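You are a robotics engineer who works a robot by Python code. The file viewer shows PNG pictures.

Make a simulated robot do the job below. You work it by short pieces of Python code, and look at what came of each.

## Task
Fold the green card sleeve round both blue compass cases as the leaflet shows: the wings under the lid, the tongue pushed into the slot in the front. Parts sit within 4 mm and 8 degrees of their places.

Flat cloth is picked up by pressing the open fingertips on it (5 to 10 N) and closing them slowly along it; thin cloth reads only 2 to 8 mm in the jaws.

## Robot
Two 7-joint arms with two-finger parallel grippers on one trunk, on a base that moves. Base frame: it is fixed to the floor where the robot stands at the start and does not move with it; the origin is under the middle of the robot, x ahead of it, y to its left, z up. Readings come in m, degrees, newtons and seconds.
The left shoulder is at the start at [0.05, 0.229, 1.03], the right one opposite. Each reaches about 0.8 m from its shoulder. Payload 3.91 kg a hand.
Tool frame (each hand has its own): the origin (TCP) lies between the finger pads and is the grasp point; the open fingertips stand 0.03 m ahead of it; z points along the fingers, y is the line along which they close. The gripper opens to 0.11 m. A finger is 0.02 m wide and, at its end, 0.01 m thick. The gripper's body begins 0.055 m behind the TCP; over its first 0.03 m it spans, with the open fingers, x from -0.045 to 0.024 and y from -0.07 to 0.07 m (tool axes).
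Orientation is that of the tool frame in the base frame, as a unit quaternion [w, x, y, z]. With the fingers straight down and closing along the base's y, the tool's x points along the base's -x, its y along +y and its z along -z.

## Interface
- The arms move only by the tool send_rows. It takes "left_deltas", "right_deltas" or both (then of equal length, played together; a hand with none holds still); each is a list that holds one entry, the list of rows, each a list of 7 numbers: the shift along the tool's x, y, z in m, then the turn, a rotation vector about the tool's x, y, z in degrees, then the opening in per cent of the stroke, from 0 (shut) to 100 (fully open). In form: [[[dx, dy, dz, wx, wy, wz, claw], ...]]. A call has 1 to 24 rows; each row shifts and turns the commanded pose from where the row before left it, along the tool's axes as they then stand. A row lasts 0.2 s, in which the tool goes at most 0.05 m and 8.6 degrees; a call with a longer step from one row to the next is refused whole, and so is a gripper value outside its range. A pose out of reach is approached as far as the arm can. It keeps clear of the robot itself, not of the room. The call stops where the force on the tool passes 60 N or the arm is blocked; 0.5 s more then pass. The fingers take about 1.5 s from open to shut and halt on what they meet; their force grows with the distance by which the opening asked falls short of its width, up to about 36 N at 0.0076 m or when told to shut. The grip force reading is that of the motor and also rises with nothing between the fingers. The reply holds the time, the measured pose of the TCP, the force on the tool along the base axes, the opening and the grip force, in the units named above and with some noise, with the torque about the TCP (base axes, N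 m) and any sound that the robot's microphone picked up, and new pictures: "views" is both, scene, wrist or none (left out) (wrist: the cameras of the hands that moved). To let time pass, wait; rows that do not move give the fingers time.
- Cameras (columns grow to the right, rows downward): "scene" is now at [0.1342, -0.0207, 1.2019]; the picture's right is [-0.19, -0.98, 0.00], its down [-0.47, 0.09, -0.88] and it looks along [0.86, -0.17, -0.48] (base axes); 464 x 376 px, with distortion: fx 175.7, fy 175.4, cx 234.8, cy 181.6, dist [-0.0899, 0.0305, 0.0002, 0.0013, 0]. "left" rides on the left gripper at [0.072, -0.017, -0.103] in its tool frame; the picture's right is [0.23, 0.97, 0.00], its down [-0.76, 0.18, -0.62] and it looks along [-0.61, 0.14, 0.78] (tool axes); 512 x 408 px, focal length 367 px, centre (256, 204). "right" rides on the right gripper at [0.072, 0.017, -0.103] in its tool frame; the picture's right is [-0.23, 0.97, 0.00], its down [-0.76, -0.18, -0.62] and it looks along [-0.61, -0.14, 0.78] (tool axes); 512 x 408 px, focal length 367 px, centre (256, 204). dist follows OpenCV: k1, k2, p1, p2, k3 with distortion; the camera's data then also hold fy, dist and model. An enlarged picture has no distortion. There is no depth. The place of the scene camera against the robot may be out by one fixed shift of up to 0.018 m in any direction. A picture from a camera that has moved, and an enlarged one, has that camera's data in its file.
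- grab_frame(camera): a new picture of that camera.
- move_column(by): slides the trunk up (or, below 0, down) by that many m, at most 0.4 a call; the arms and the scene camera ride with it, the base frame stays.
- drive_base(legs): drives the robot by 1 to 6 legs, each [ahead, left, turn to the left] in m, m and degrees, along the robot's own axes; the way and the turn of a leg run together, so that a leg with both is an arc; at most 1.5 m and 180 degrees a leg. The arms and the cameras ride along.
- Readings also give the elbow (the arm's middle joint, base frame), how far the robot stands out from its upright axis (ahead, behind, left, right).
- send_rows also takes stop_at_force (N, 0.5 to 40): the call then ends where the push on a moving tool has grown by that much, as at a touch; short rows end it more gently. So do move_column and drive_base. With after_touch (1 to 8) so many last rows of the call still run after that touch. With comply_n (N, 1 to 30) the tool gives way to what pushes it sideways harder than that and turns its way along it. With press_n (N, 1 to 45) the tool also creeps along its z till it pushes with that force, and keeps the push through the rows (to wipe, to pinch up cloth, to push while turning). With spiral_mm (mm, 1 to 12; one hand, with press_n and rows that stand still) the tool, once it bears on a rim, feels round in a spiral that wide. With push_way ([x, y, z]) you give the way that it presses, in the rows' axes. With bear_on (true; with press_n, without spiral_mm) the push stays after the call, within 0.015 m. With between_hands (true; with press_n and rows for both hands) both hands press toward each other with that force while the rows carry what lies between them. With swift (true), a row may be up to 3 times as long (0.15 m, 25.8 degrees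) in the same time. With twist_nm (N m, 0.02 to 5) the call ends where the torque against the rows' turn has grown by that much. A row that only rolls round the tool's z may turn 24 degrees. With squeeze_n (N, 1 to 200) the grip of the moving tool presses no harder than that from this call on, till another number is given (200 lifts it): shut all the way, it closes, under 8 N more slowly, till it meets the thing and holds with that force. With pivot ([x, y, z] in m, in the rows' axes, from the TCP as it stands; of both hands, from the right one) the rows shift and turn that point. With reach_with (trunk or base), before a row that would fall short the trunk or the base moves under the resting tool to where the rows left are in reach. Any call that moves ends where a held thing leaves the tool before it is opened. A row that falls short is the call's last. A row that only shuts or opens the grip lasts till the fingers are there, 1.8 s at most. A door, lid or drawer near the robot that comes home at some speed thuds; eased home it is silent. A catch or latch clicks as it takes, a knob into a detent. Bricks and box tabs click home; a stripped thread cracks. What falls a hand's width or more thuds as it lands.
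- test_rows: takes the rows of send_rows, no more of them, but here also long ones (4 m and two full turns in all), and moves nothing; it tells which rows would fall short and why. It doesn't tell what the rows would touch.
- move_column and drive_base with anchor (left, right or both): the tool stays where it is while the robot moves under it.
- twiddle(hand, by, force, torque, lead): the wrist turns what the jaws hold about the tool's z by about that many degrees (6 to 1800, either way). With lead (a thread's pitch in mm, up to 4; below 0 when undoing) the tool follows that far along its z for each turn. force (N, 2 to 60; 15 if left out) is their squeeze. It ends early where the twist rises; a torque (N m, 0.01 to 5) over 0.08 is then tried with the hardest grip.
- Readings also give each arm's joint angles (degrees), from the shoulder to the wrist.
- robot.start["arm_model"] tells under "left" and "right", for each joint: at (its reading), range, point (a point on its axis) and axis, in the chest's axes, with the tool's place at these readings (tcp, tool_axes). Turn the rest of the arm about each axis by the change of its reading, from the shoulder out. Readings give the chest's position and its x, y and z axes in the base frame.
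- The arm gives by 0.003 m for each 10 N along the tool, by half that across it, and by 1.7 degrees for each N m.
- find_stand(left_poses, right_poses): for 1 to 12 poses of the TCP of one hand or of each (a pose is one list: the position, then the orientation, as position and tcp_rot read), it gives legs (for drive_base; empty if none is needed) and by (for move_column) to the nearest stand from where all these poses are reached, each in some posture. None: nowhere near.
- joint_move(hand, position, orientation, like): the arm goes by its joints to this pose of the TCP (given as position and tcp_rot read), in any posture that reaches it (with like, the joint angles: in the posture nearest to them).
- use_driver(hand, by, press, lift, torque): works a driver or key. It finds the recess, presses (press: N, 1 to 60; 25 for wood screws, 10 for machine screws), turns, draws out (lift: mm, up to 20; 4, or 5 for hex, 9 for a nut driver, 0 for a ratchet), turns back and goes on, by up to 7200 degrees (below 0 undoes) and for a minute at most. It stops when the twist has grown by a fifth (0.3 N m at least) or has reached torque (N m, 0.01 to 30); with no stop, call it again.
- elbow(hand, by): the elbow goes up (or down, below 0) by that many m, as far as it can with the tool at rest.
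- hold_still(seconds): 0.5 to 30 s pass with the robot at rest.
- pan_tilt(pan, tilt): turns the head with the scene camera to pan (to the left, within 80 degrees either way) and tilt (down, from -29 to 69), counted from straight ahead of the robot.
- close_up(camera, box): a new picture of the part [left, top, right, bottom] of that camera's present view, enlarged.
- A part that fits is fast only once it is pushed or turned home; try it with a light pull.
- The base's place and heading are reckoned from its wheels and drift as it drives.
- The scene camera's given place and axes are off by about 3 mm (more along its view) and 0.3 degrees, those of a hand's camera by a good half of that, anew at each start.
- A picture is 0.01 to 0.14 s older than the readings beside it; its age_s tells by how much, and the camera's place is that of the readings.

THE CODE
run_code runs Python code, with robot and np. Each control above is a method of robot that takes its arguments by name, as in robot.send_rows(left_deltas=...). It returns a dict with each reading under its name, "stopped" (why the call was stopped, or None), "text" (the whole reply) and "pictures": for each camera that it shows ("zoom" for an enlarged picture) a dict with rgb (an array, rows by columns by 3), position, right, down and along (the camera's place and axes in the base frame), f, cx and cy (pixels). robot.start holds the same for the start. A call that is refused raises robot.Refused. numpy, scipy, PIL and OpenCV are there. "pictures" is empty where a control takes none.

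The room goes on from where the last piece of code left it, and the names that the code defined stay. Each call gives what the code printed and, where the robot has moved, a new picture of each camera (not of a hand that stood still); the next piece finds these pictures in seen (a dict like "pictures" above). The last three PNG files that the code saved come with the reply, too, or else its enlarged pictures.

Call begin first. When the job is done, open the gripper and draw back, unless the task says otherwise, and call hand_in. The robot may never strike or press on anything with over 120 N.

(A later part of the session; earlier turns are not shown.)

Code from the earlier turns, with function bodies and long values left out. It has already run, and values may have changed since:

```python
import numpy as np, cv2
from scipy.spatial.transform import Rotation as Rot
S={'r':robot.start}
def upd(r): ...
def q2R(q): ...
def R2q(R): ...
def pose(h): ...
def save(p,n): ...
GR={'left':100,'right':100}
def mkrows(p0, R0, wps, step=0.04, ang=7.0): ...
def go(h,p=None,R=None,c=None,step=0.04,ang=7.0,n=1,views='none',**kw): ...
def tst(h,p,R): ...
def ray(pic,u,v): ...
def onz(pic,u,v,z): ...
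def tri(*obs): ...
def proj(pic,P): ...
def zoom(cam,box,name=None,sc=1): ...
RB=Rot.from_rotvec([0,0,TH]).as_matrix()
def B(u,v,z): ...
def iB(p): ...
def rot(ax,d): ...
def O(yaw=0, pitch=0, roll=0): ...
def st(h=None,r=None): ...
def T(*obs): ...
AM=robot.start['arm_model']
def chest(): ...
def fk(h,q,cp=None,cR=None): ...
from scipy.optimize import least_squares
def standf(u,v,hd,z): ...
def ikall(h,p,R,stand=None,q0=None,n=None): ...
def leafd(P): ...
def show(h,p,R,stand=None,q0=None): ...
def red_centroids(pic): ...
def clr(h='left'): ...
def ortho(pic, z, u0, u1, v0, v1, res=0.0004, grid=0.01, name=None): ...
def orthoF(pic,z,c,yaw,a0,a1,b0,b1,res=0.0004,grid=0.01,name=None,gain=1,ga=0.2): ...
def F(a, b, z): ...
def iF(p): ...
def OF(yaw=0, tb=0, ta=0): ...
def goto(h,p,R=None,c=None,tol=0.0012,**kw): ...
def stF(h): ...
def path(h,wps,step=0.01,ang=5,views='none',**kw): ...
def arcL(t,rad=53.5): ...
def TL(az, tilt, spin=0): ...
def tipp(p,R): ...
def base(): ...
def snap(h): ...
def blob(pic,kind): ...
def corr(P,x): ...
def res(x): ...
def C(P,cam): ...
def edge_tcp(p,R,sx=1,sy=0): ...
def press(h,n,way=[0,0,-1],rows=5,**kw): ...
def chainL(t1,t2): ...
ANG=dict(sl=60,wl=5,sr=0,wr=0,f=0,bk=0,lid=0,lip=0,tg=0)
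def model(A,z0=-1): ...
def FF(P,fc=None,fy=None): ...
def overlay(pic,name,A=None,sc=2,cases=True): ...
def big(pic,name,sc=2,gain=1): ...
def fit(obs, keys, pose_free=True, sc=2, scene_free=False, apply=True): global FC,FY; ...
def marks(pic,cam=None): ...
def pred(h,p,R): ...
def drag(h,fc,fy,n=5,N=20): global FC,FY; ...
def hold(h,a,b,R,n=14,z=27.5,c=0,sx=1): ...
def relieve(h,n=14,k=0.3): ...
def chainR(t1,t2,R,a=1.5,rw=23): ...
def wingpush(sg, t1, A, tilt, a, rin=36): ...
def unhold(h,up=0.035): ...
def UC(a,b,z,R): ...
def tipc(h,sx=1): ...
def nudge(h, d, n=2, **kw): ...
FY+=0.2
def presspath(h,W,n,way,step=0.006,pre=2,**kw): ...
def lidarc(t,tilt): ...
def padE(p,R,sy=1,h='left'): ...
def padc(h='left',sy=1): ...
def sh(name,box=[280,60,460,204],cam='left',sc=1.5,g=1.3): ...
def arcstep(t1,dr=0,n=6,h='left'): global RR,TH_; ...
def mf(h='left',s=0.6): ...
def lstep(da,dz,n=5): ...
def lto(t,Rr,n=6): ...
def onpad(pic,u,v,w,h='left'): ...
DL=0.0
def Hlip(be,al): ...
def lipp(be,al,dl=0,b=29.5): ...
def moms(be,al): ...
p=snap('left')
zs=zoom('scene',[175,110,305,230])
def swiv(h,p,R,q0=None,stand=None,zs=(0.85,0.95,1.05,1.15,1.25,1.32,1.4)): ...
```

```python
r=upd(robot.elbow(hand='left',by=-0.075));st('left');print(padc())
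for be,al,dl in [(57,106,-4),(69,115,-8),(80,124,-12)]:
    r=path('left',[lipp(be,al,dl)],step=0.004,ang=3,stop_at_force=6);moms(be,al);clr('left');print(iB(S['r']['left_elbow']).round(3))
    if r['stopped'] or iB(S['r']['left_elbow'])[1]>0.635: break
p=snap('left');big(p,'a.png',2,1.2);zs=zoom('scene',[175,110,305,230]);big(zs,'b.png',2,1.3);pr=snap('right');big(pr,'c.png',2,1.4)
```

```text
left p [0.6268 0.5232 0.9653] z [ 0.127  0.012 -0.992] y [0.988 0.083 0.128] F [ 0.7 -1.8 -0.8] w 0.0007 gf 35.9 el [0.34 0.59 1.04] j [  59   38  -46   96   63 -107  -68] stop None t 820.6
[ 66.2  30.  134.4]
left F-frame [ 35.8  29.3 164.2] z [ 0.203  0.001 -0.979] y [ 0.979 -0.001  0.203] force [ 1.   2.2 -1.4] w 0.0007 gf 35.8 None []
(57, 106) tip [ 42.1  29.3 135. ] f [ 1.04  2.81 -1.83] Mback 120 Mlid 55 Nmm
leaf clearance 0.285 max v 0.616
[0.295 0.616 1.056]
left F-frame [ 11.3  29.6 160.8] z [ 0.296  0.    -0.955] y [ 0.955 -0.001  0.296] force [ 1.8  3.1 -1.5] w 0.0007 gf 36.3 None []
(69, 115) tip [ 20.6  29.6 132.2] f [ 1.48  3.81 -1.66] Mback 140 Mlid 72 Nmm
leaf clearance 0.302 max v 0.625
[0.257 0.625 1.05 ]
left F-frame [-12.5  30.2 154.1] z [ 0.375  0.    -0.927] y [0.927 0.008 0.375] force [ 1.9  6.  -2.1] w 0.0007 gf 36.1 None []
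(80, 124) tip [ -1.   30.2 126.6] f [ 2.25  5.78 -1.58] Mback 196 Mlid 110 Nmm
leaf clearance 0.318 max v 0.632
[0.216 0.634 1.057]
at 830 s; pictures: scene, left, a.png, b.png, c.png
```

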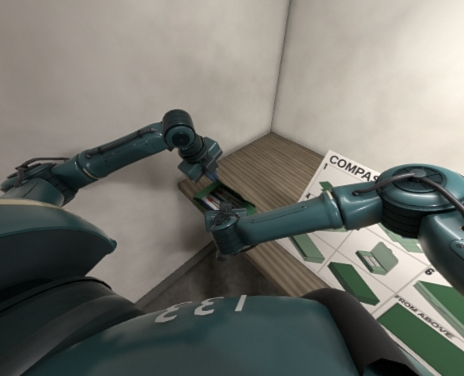

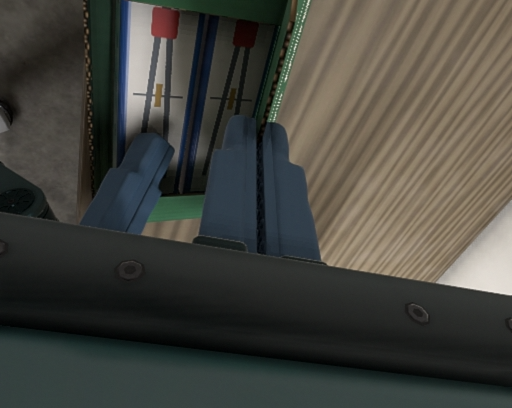

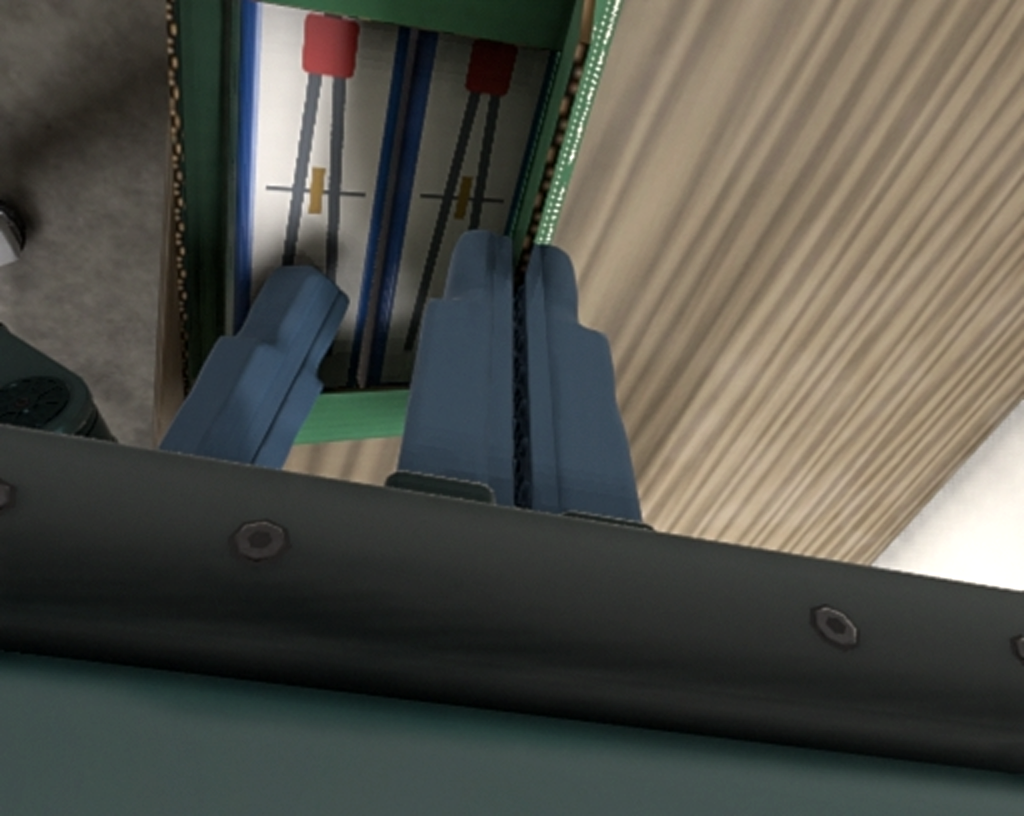

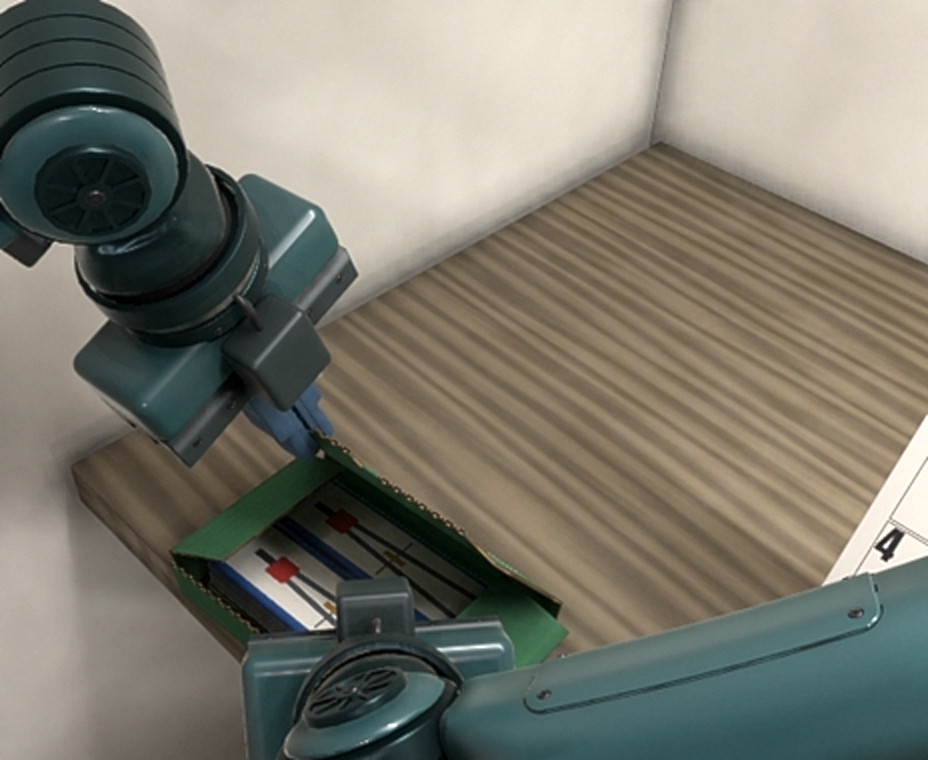

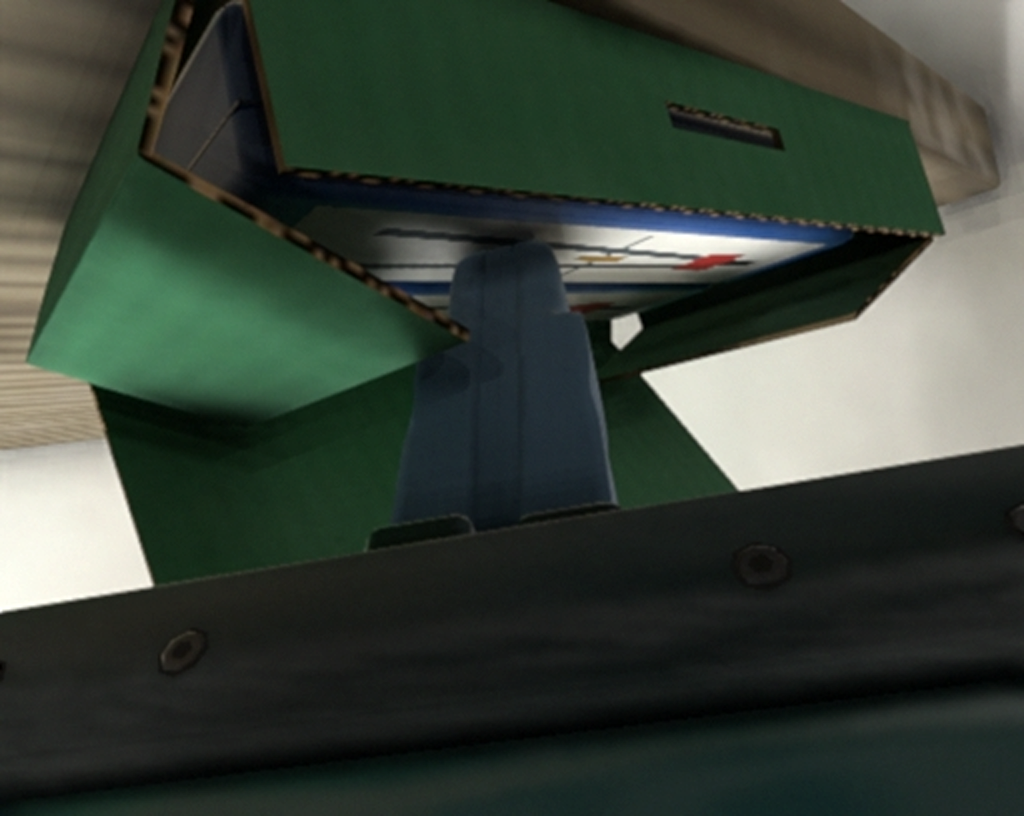

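```python
nudge('left',[0,1.8,0]);moms(80,124);print(np.round(np.array(S['r']['left_torque'])@RB@rot('z',FY),2))
z1=zoom('right',[0,130,200,290]);big(z1,'a.png',2,1.8)
z2=zoom('right',[270,90,470,250]);big(z2,'b.png',2,2.5)
z3=zoom('scene',[190,160,270,215]);big(z3,'c.png',2,1.8)
```

```text
(80, 124) tip [ -1.2  30.3 126.7] f [1.09 0.01 0.46] Mback 164 Mlid 130 Nmm
[ 0.18 -0.15 -0.08]
at 832 s; pictures: scene, a.png, b.png, c.png
```

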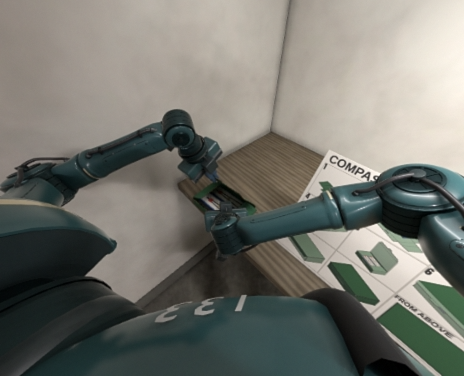

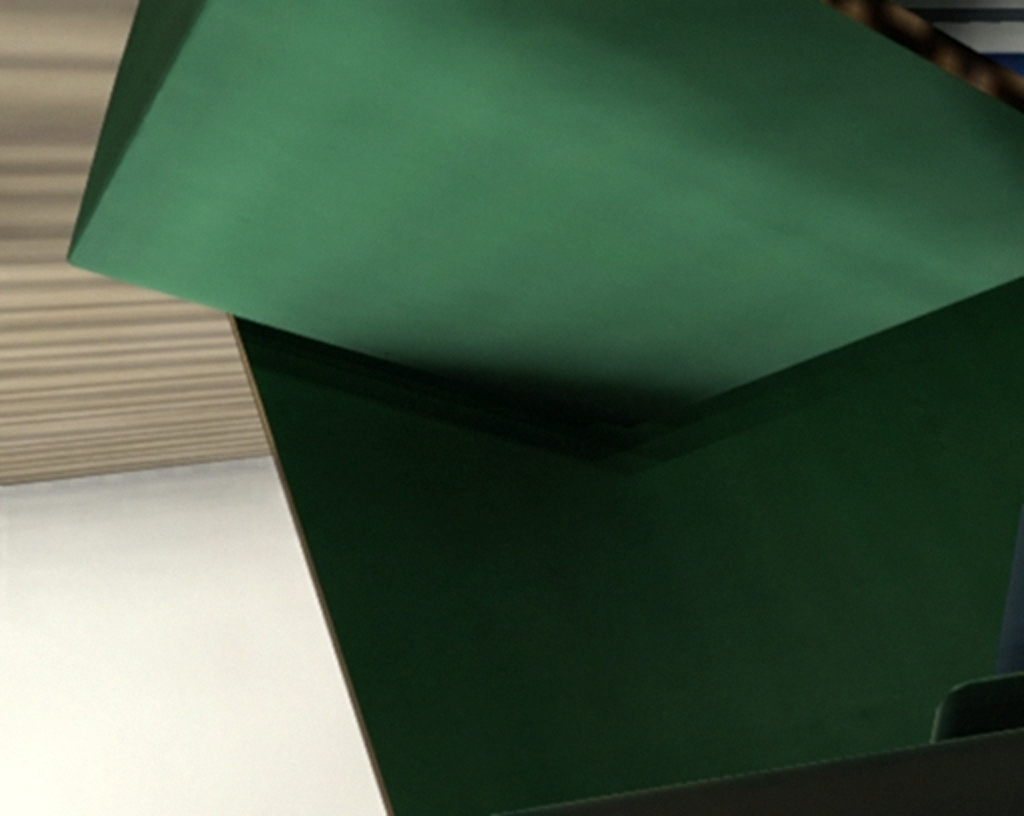

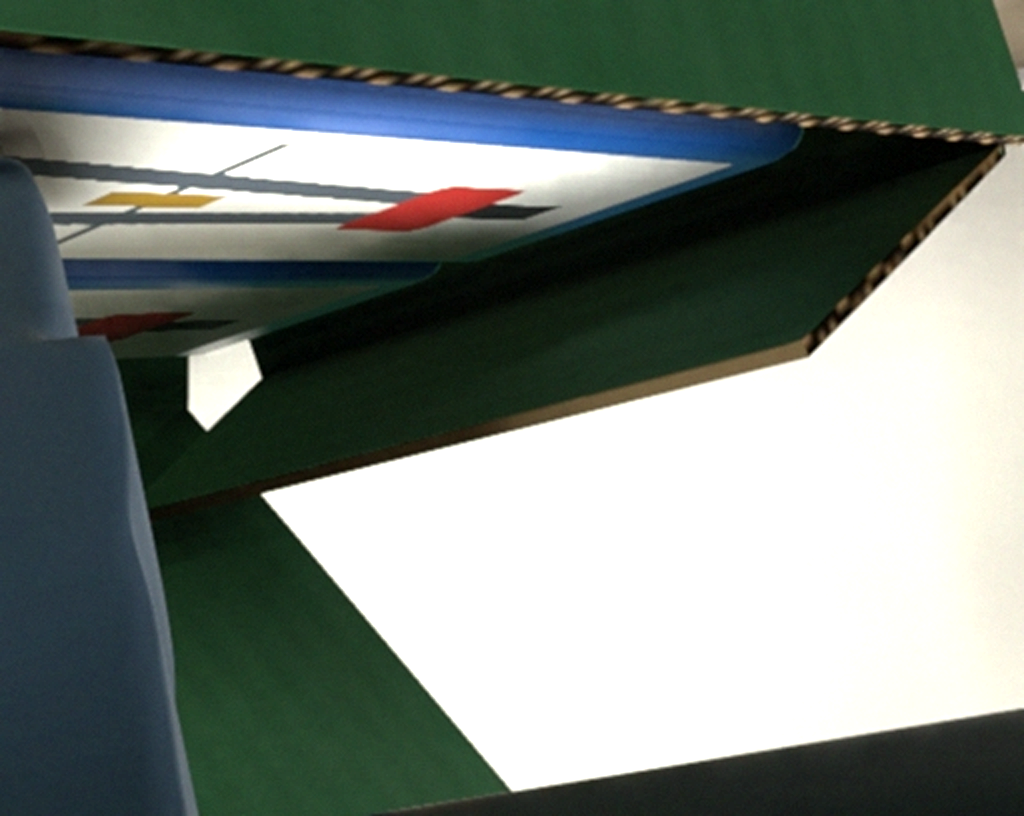

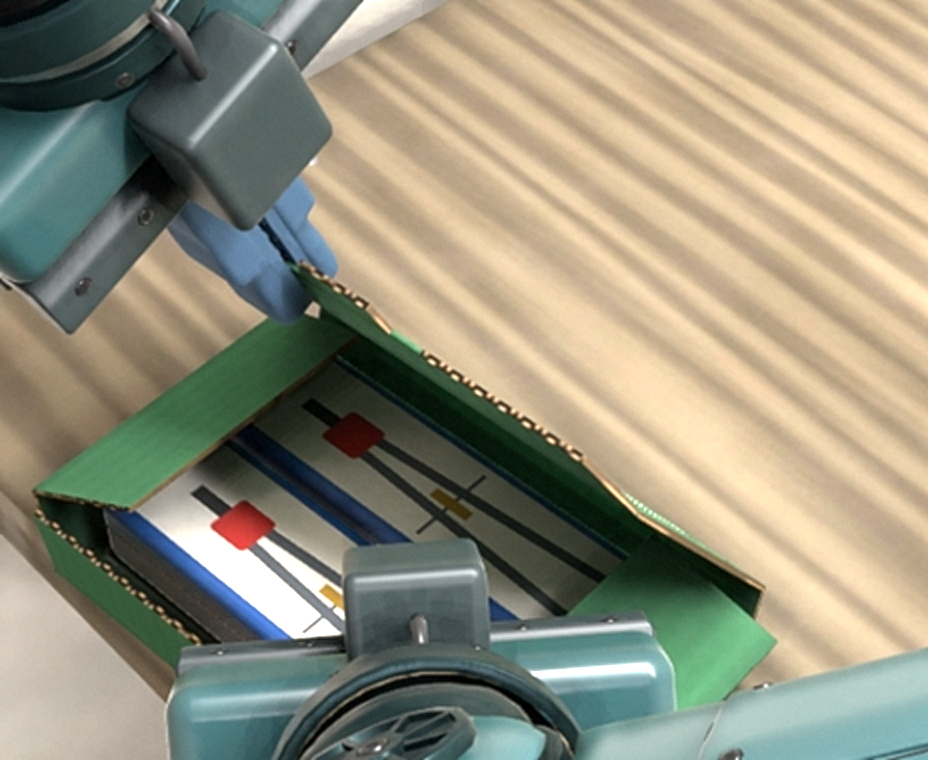

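```python
t,R=pose('right');P=C(z3,'scene')
def hit(P,u,v,ax,val):
    o,d=ray(P,u/2,v/2);o=R.T@(o-t);d=R.T@d;s=(val-o[ax])/d[ax];q=o+s*d;return (q*1000).round(1),iF(t+R@q).round(1)
for u,v,x in [(347,548,-.045),(478,542,-.045),(180,648,-.024),(646,612,-.024)]: print(hit(P,u,v,0,x))
for be,al,dl in [(80,124,-12),(80,135,-15),(93,135,-15),(93,138,-18)]:
    H=Hlip(be,al);a_=np.radians(al+dl);print(be,al,H.round(1),(H+18*np.array([np.cos(a_),np.sin(a_)])).round(1),(H+29.5*np.array([np.cos(a_),np.sin(a_)])).round(1))
pr=snap('right')
obs=[(pr,'right','lid',0,0,0)]
overlay(C(z3,'scene'),'a.png',A=dict(ANG,bk=80,lid=44,lip=-12,tg=0))
overlay(C(pr,'right'),'b.png',A=dict(ANG,bk=80,lid=44,lip=-12,tg=0))
```

```text
(array([-45. ,  13.3, -81.3]), array([-66.4, -59.1, 142. ]))
(array([-45. , -15.9, -86. ]), array([-47.2, -81.4, 144.9]))
(array([-24. ,  52.6, -75.8]), array([-101.9,  -39.5,  122.6]))
(array([-24. , -53.9, -76. ]), array([ -23.4, -111.6,  122.4]))
80 124 [ -2.1 125.8] [ -8.9 142.5] [-13.2 153.2]
80 135 [-18.7 112.2] [-27.7 127.8] [-33.5 137.7]
93 135 [-26.5 112.6] [-35.5 128.2] [-41.3 138.2]
93 138 [-30.5 108.4] [-39.5 124. ] [-45.3 133.9]
at 832 s; pictures: scene, a.png, b.png
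```

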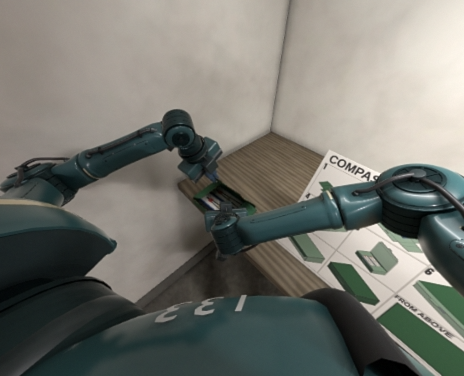

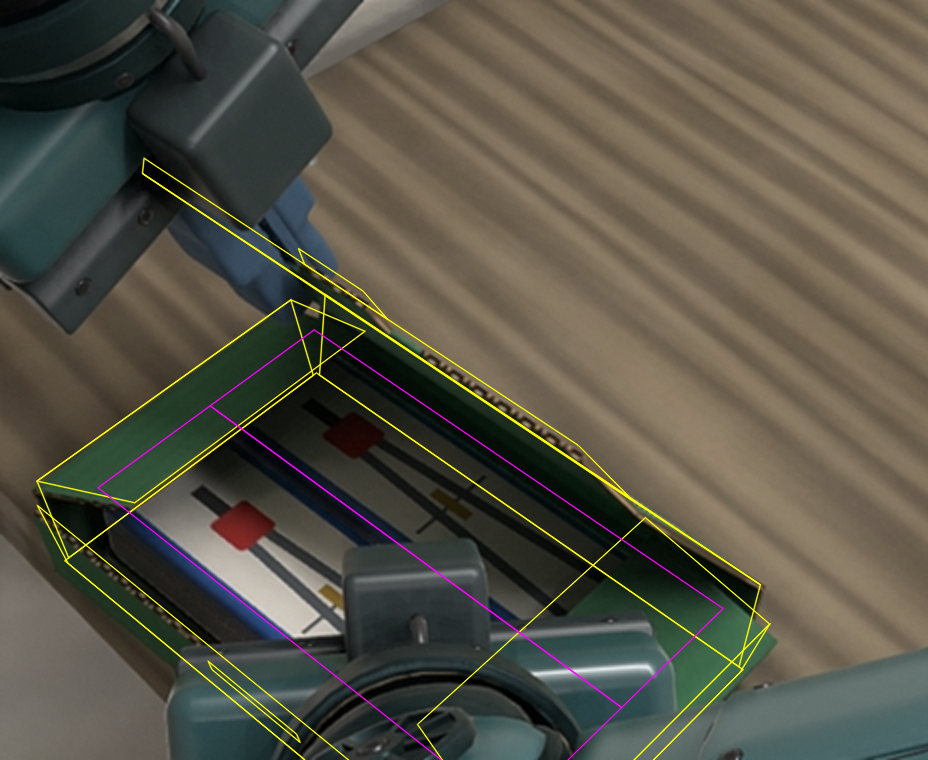

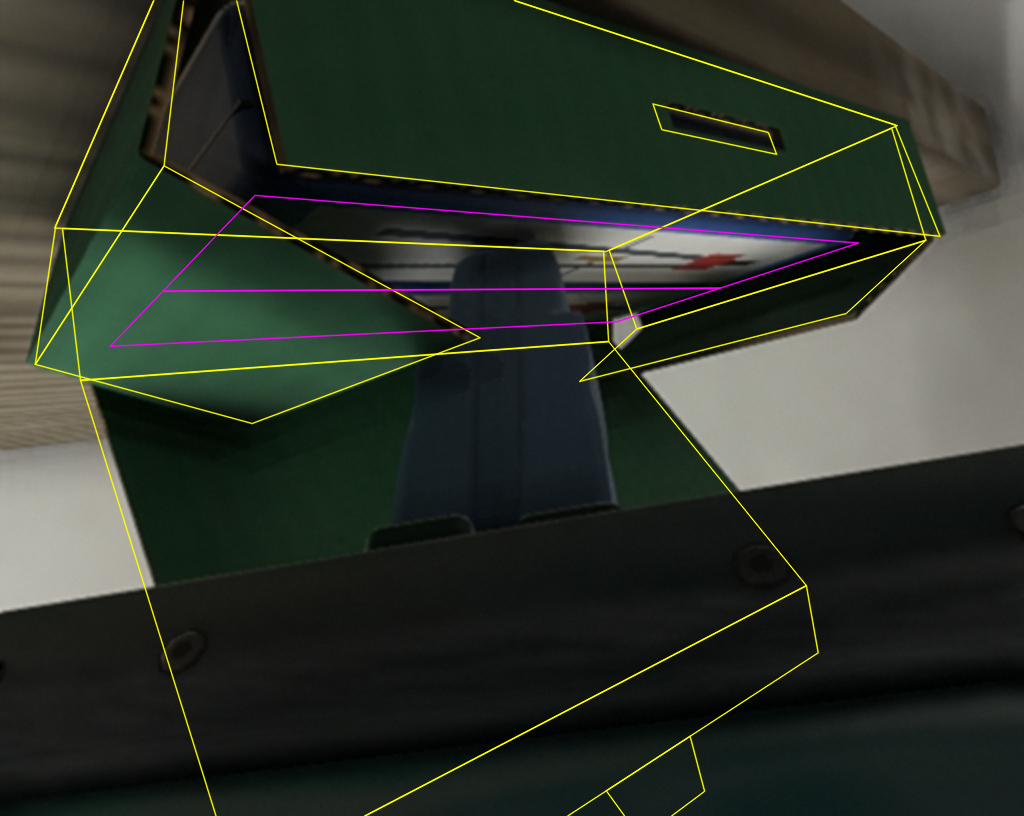

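```python
LP=(80,124,-12)
def lipgo(be,al,dl,step=0.003,db=0,**kw):
    global LP
    p0,R0=lipp(*LP);n=max(2,int(np.ceil(np.linalg.norm(lipp(be,al,dl)[0]-p0)/step)))
    W=[(*lipp(*(np.array(LP)+(np.array([be,al,dl])-LP)*s),b=29.5+db*s),GR['left']) for s in np.linspace(0,1,n+1)[1:]]
    rows=mkrows(p0,R0,W,0.02,5);assert len(rows)<=24
    r=upd(robot.send_rows(left_deltas=[rows],**kw));stF('left')
    if not r['stopped']: LP=(be,al,dl)
    moms(be,al);print('want',Hlip(be,al).round(1),'elbow',iB(S['r']['left_elbow']).round(3));return r
r=upd(robot.elbow(hand='left',by=-0.04));st('left');moms(80,124)
lipgo(79,134,-15,stop_at_force=5)
pr=snap('right');big(pr,'a.png',2,1.8);z3=zoom('scene',[180,160,270,220]);big(z3,'b.png',2,1.6);p=snap('left');big(p,'c.png',2,1.3)
```

```text
left p [0.552  0.5172 0.9555] z [ 0.375  0.033 -0.927] y [0.923 0.082 0.376] F [ 2.2 -2.3  0.4] w 0.0007 gf 35.5 el [0.22 0.62 1.02] j [ 38  54 -33 123  60 -94 -62] stop None t 833.0
(80, 124) tip [ -1.4  30.3 126.6] f [ 0.74 -0.85  0.26] Mback 109 Mlid 85 Nmm
left F-frame [-31.2  29.4 140.7] z [ 0.487  0.002 -0.874] y [0.874 0.002 0.487] force [ 2.4 -1.  -0.1] w 0.0007 gf 36.2 None []
(79, 134) tip [-16.7  29.4 114.4] f [ 2.32 -0.81 -0.55] Mback 226 Mlid 144 Nmm
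want [-16.7 113.4] elbow [0.175 0.618 1.024]
at 838 s; pictures: scene, left, a.png, b.png, c.png
```

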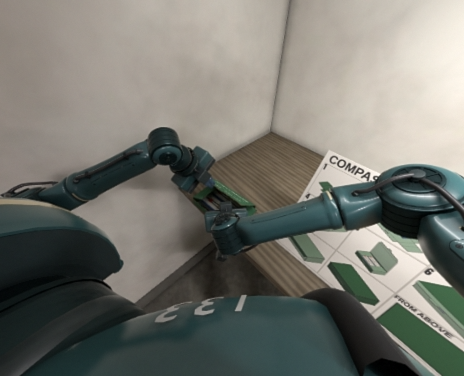

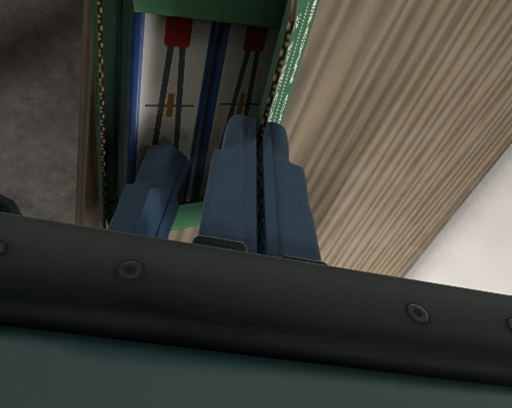

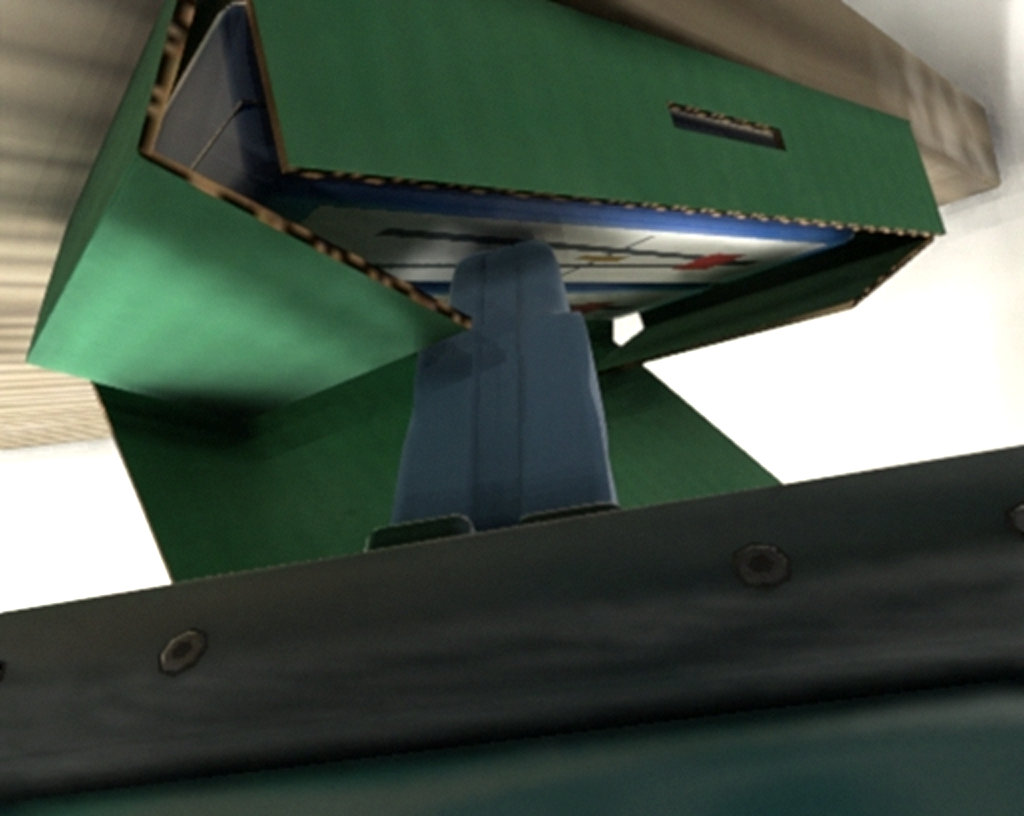

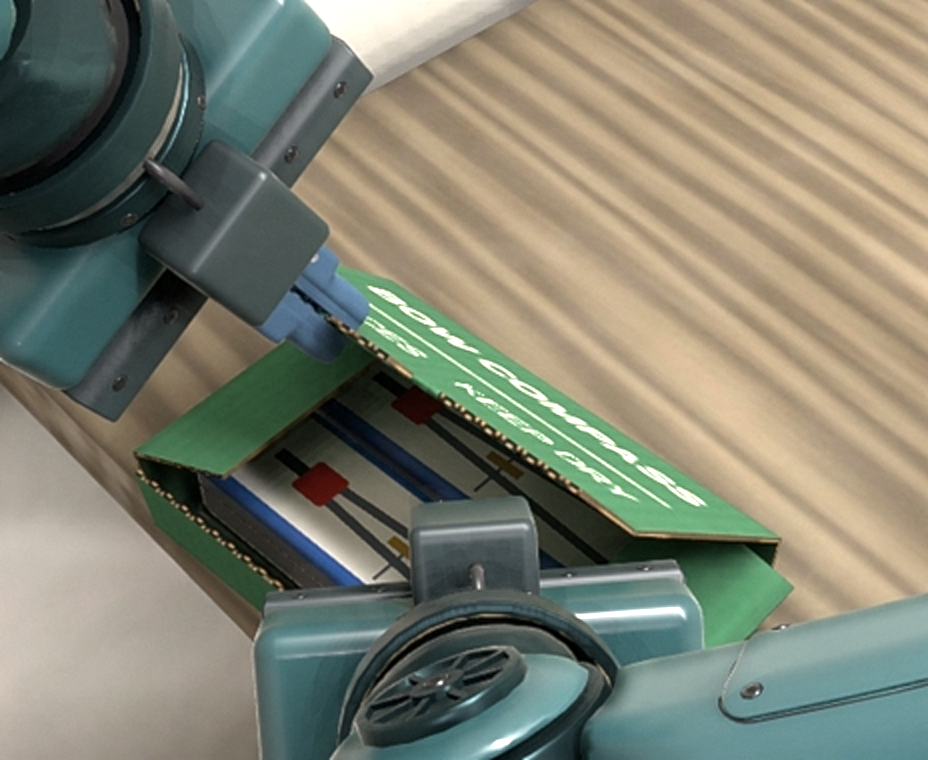

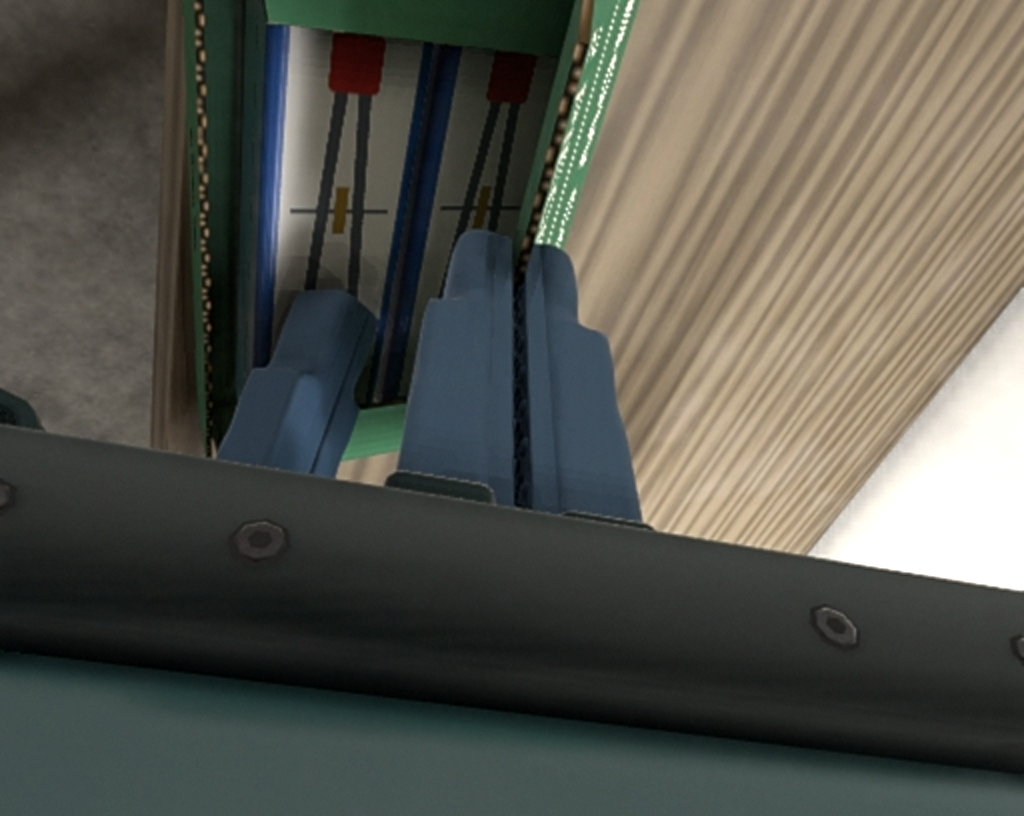

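```python
lipgo(87,137,-17,step=0.0015,stop_at_force=4)
pr=snap('right');big(pr,'a.png',2,1.8);z3=zoom('scene',[180,160,270,220]);big(z3,'b.png',2,1.6);stF('right')
```

```text
left F-frame [-39.9  28.9 136.9] z [ 0.509  0.002 -0.861] y [0.861 0.006 0.509] force [ 3.3 -1.   0.6] w 0.0007 gf 36.1 None []
(87, 137) tip [-24.5  29.  111.3] f [ 3.43 -1.41 -0.25] Mback 360 Mlid 242 Nmm
want [-25.6 109.8] elbow [0.16  0.618 1.03 ]
right F-frame [-35.1 -44.5  54.8] z [ 0.513  0.56  -0.651] y [-0.735  0.678  0.004] force [-0.7 -0.1 20.6] w 0.0002 gf 27.9 None []
at 842 s; pictures: scene, left, a.png, b.png
```

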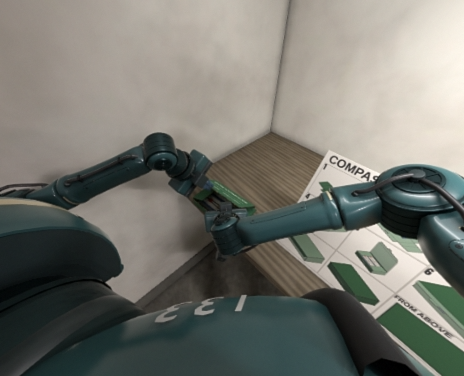

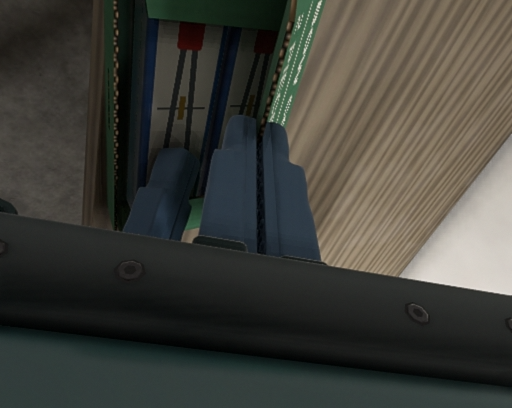

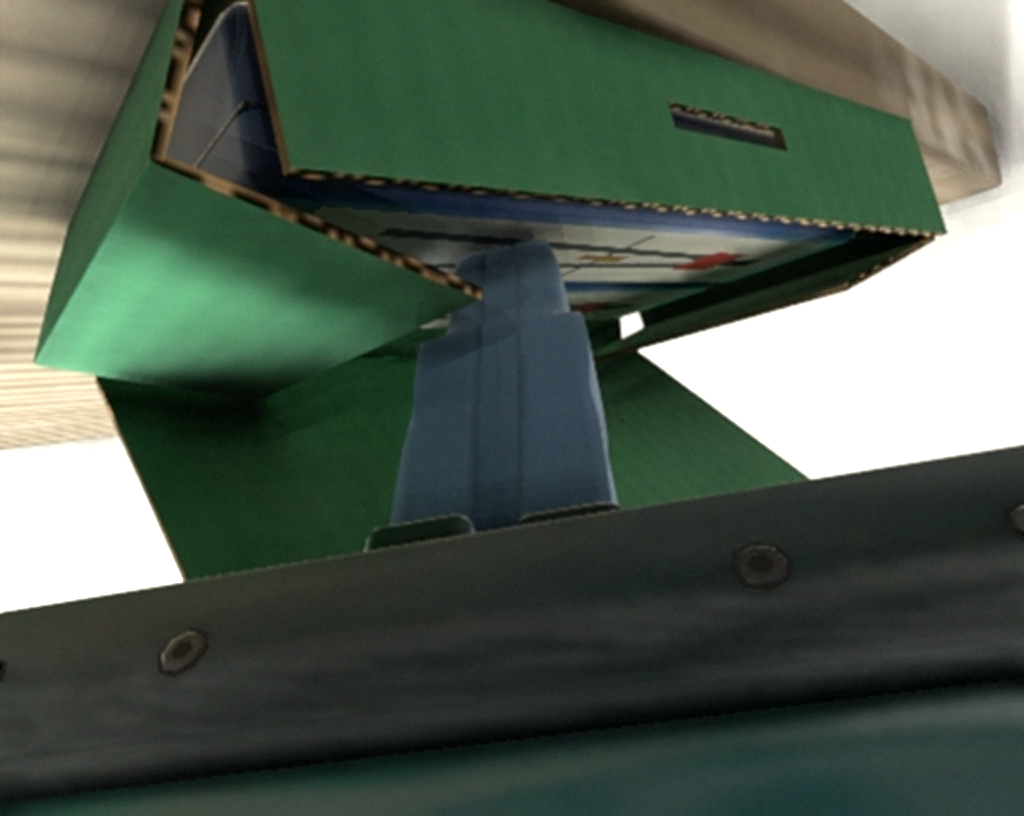

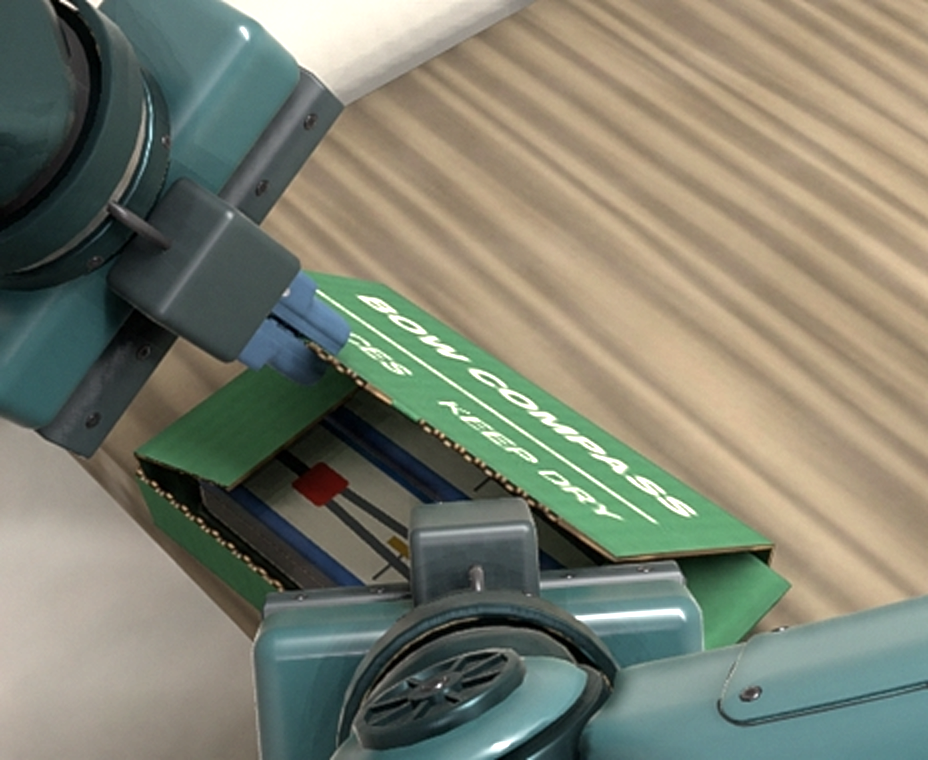

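```python
lipgo(94,138,-16,step=0.001,db=-0.4,stop_at_force=3)
pr=snap('right');big(pr,'a.png',2,1.8);z3=zoom('scene',[180,160,270,220]);big(z3,'b.png',2,1.6);stF('right')
z2=zoom('right',[280,130,360,194]);big(z2,'c.png',2,2.5)
```

```text
left F-frame [-40.6  30.6 137.2] z [ 0.517 -0.001 -0.856] y [0.856 0.003 0.517] force [ 3.5 -0.9  0. ] w 0.0007 gf 36.0 stopped in row 4 (left hand): the force on the tool changed by as much as was asked; the commanded pose now lies on the row's line, as far along as the tool got []
(94, 138) tip [-24.8  30.6 111.7] f [ 2.94 -1.14 -0.37] Mback 290 Mlid 190 Nmm
want [-31.1 108.4] elbow [0.158 0.618 1.033]
right F-frame [-35.6 -44.5  54.8] z [ 0.513  0.56  -0.651] y [-0.735  0.678  0.004] force [-2.6 -1.1 19.8] w 0.0002 gf 28.2 None []
at 844 s; pictures: scene, a.png, b.png, c.png
```

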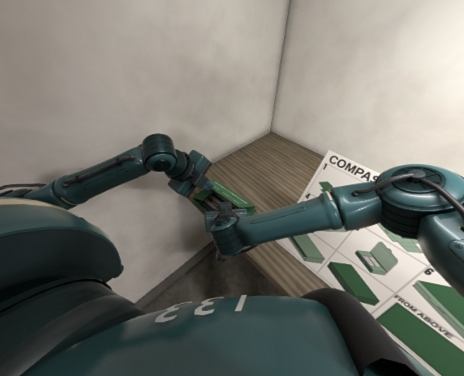

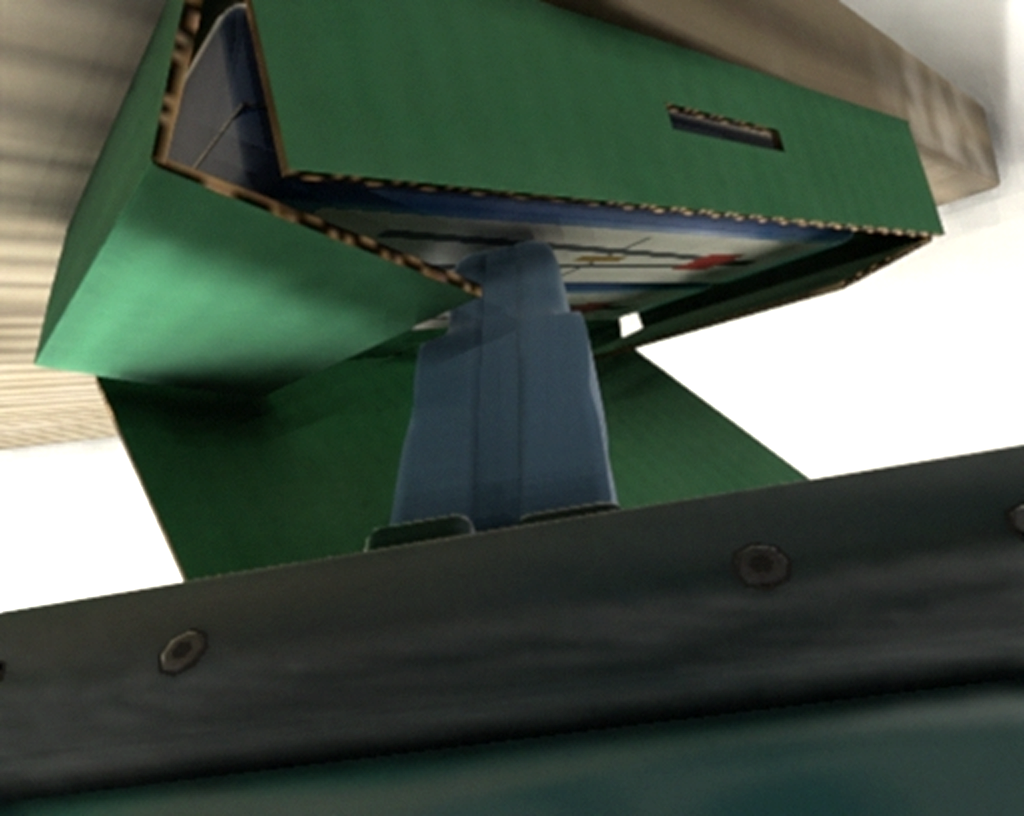

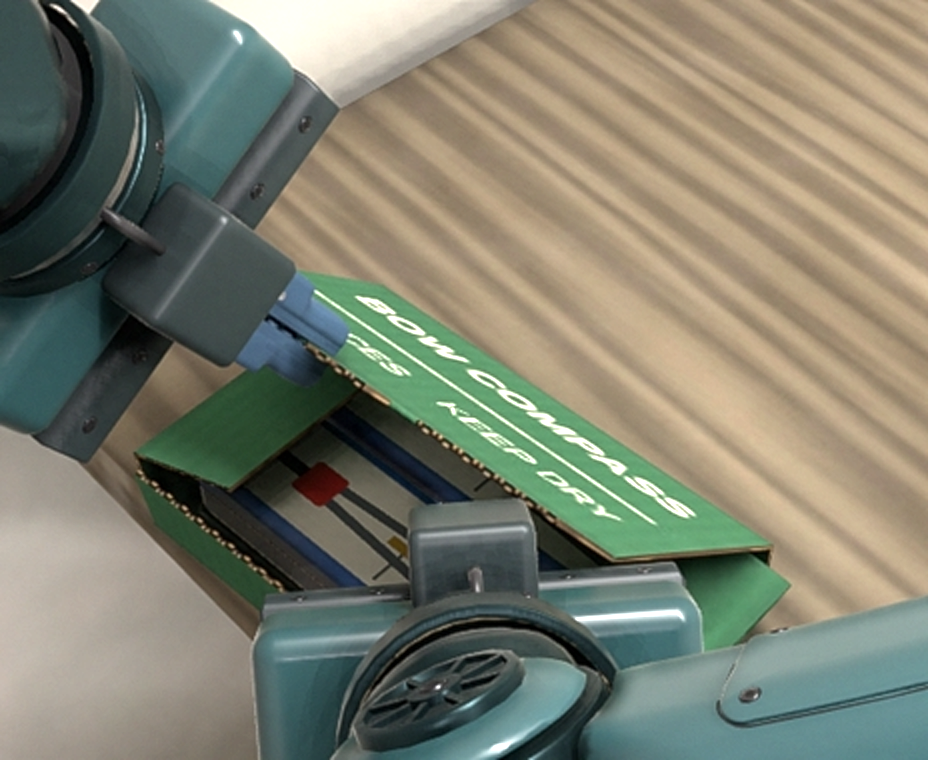

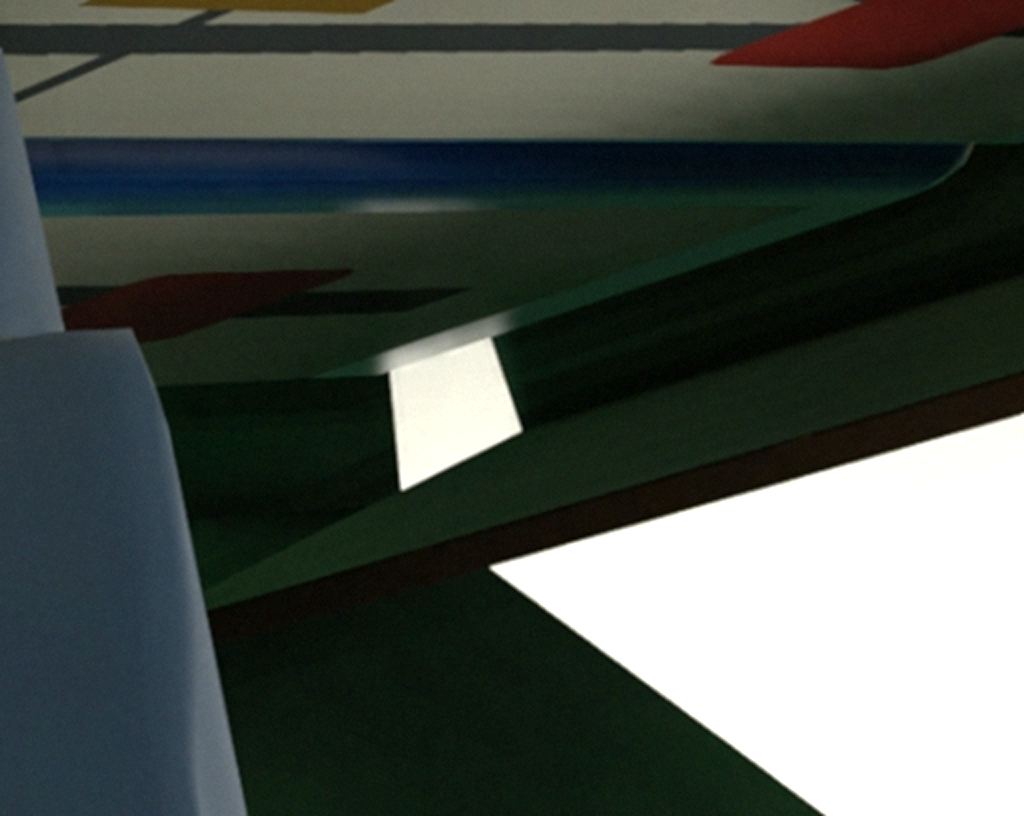

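```python
def ang_from_tip(t=None):
    t=padc() if t is None else t
    d=np.array([t[0]-54.5,t[2]+1]);L=np.linalg.norm(d);L2=112+DL
    rel=np.arccos((L*L-34.5**2-L2**2)/(2*34.5*L2));ch=np.arctan2(d[1],d[0])
    be=ch-np.arctan2(L2*np.sin(rel),34.5+L2*np.cos(rel));return round(np.degrees(be),1),round(np.degrees(be+rel),1)
for d in ([0.5,0,1.5],[0,0,1.5],[-0.5,0,1.2]):
    nudge('left',d,n=3);f=mf(s=1.0);print(padc(),ang_from_tip(),f,np.round(np.array(S['r']['right_mean force'])@RB@rot('z',FY),1))
    if np.linalg.norm(f)>6.5: break
pr=snap('right');big(pr,'a.png',2,1.8);z3=zoom('scene',[180,160,270,220]);big(z3,'b.png',2,1.6);stF('right')
z2=zoom('right',[280,130,360,194]);big(z2,'c.png',2,2.5)
```

```text
[-24.9  30.4 111.8] (np.float64(88.9), np.float64(135.6)) [ 3.08 -2.57 -1.02] [-1.1 -0.  20. ]
[-25.3  29.1 112.6] (np.float64(90.9), np.float64(135.1)) [ 2.6  -0.87 -1.58] [-0.8  0.  20.2]
[-24.2  29.  113. ] (np.float64(89.7), np.float64(134.8)) [ 3.89 -1.59 -2.23] [-1.1 -0.  19.9]
right F-frame [-35.3 -44.3  54.8] z [ 0.51   0.561 -0.652] y [-0.737  0.676  0.006] force [-0.6  0.3 19.7] w 0.0002 gf 28.2 None []
at 851 s; pictures: scene, a.png, b.png, c.png
```

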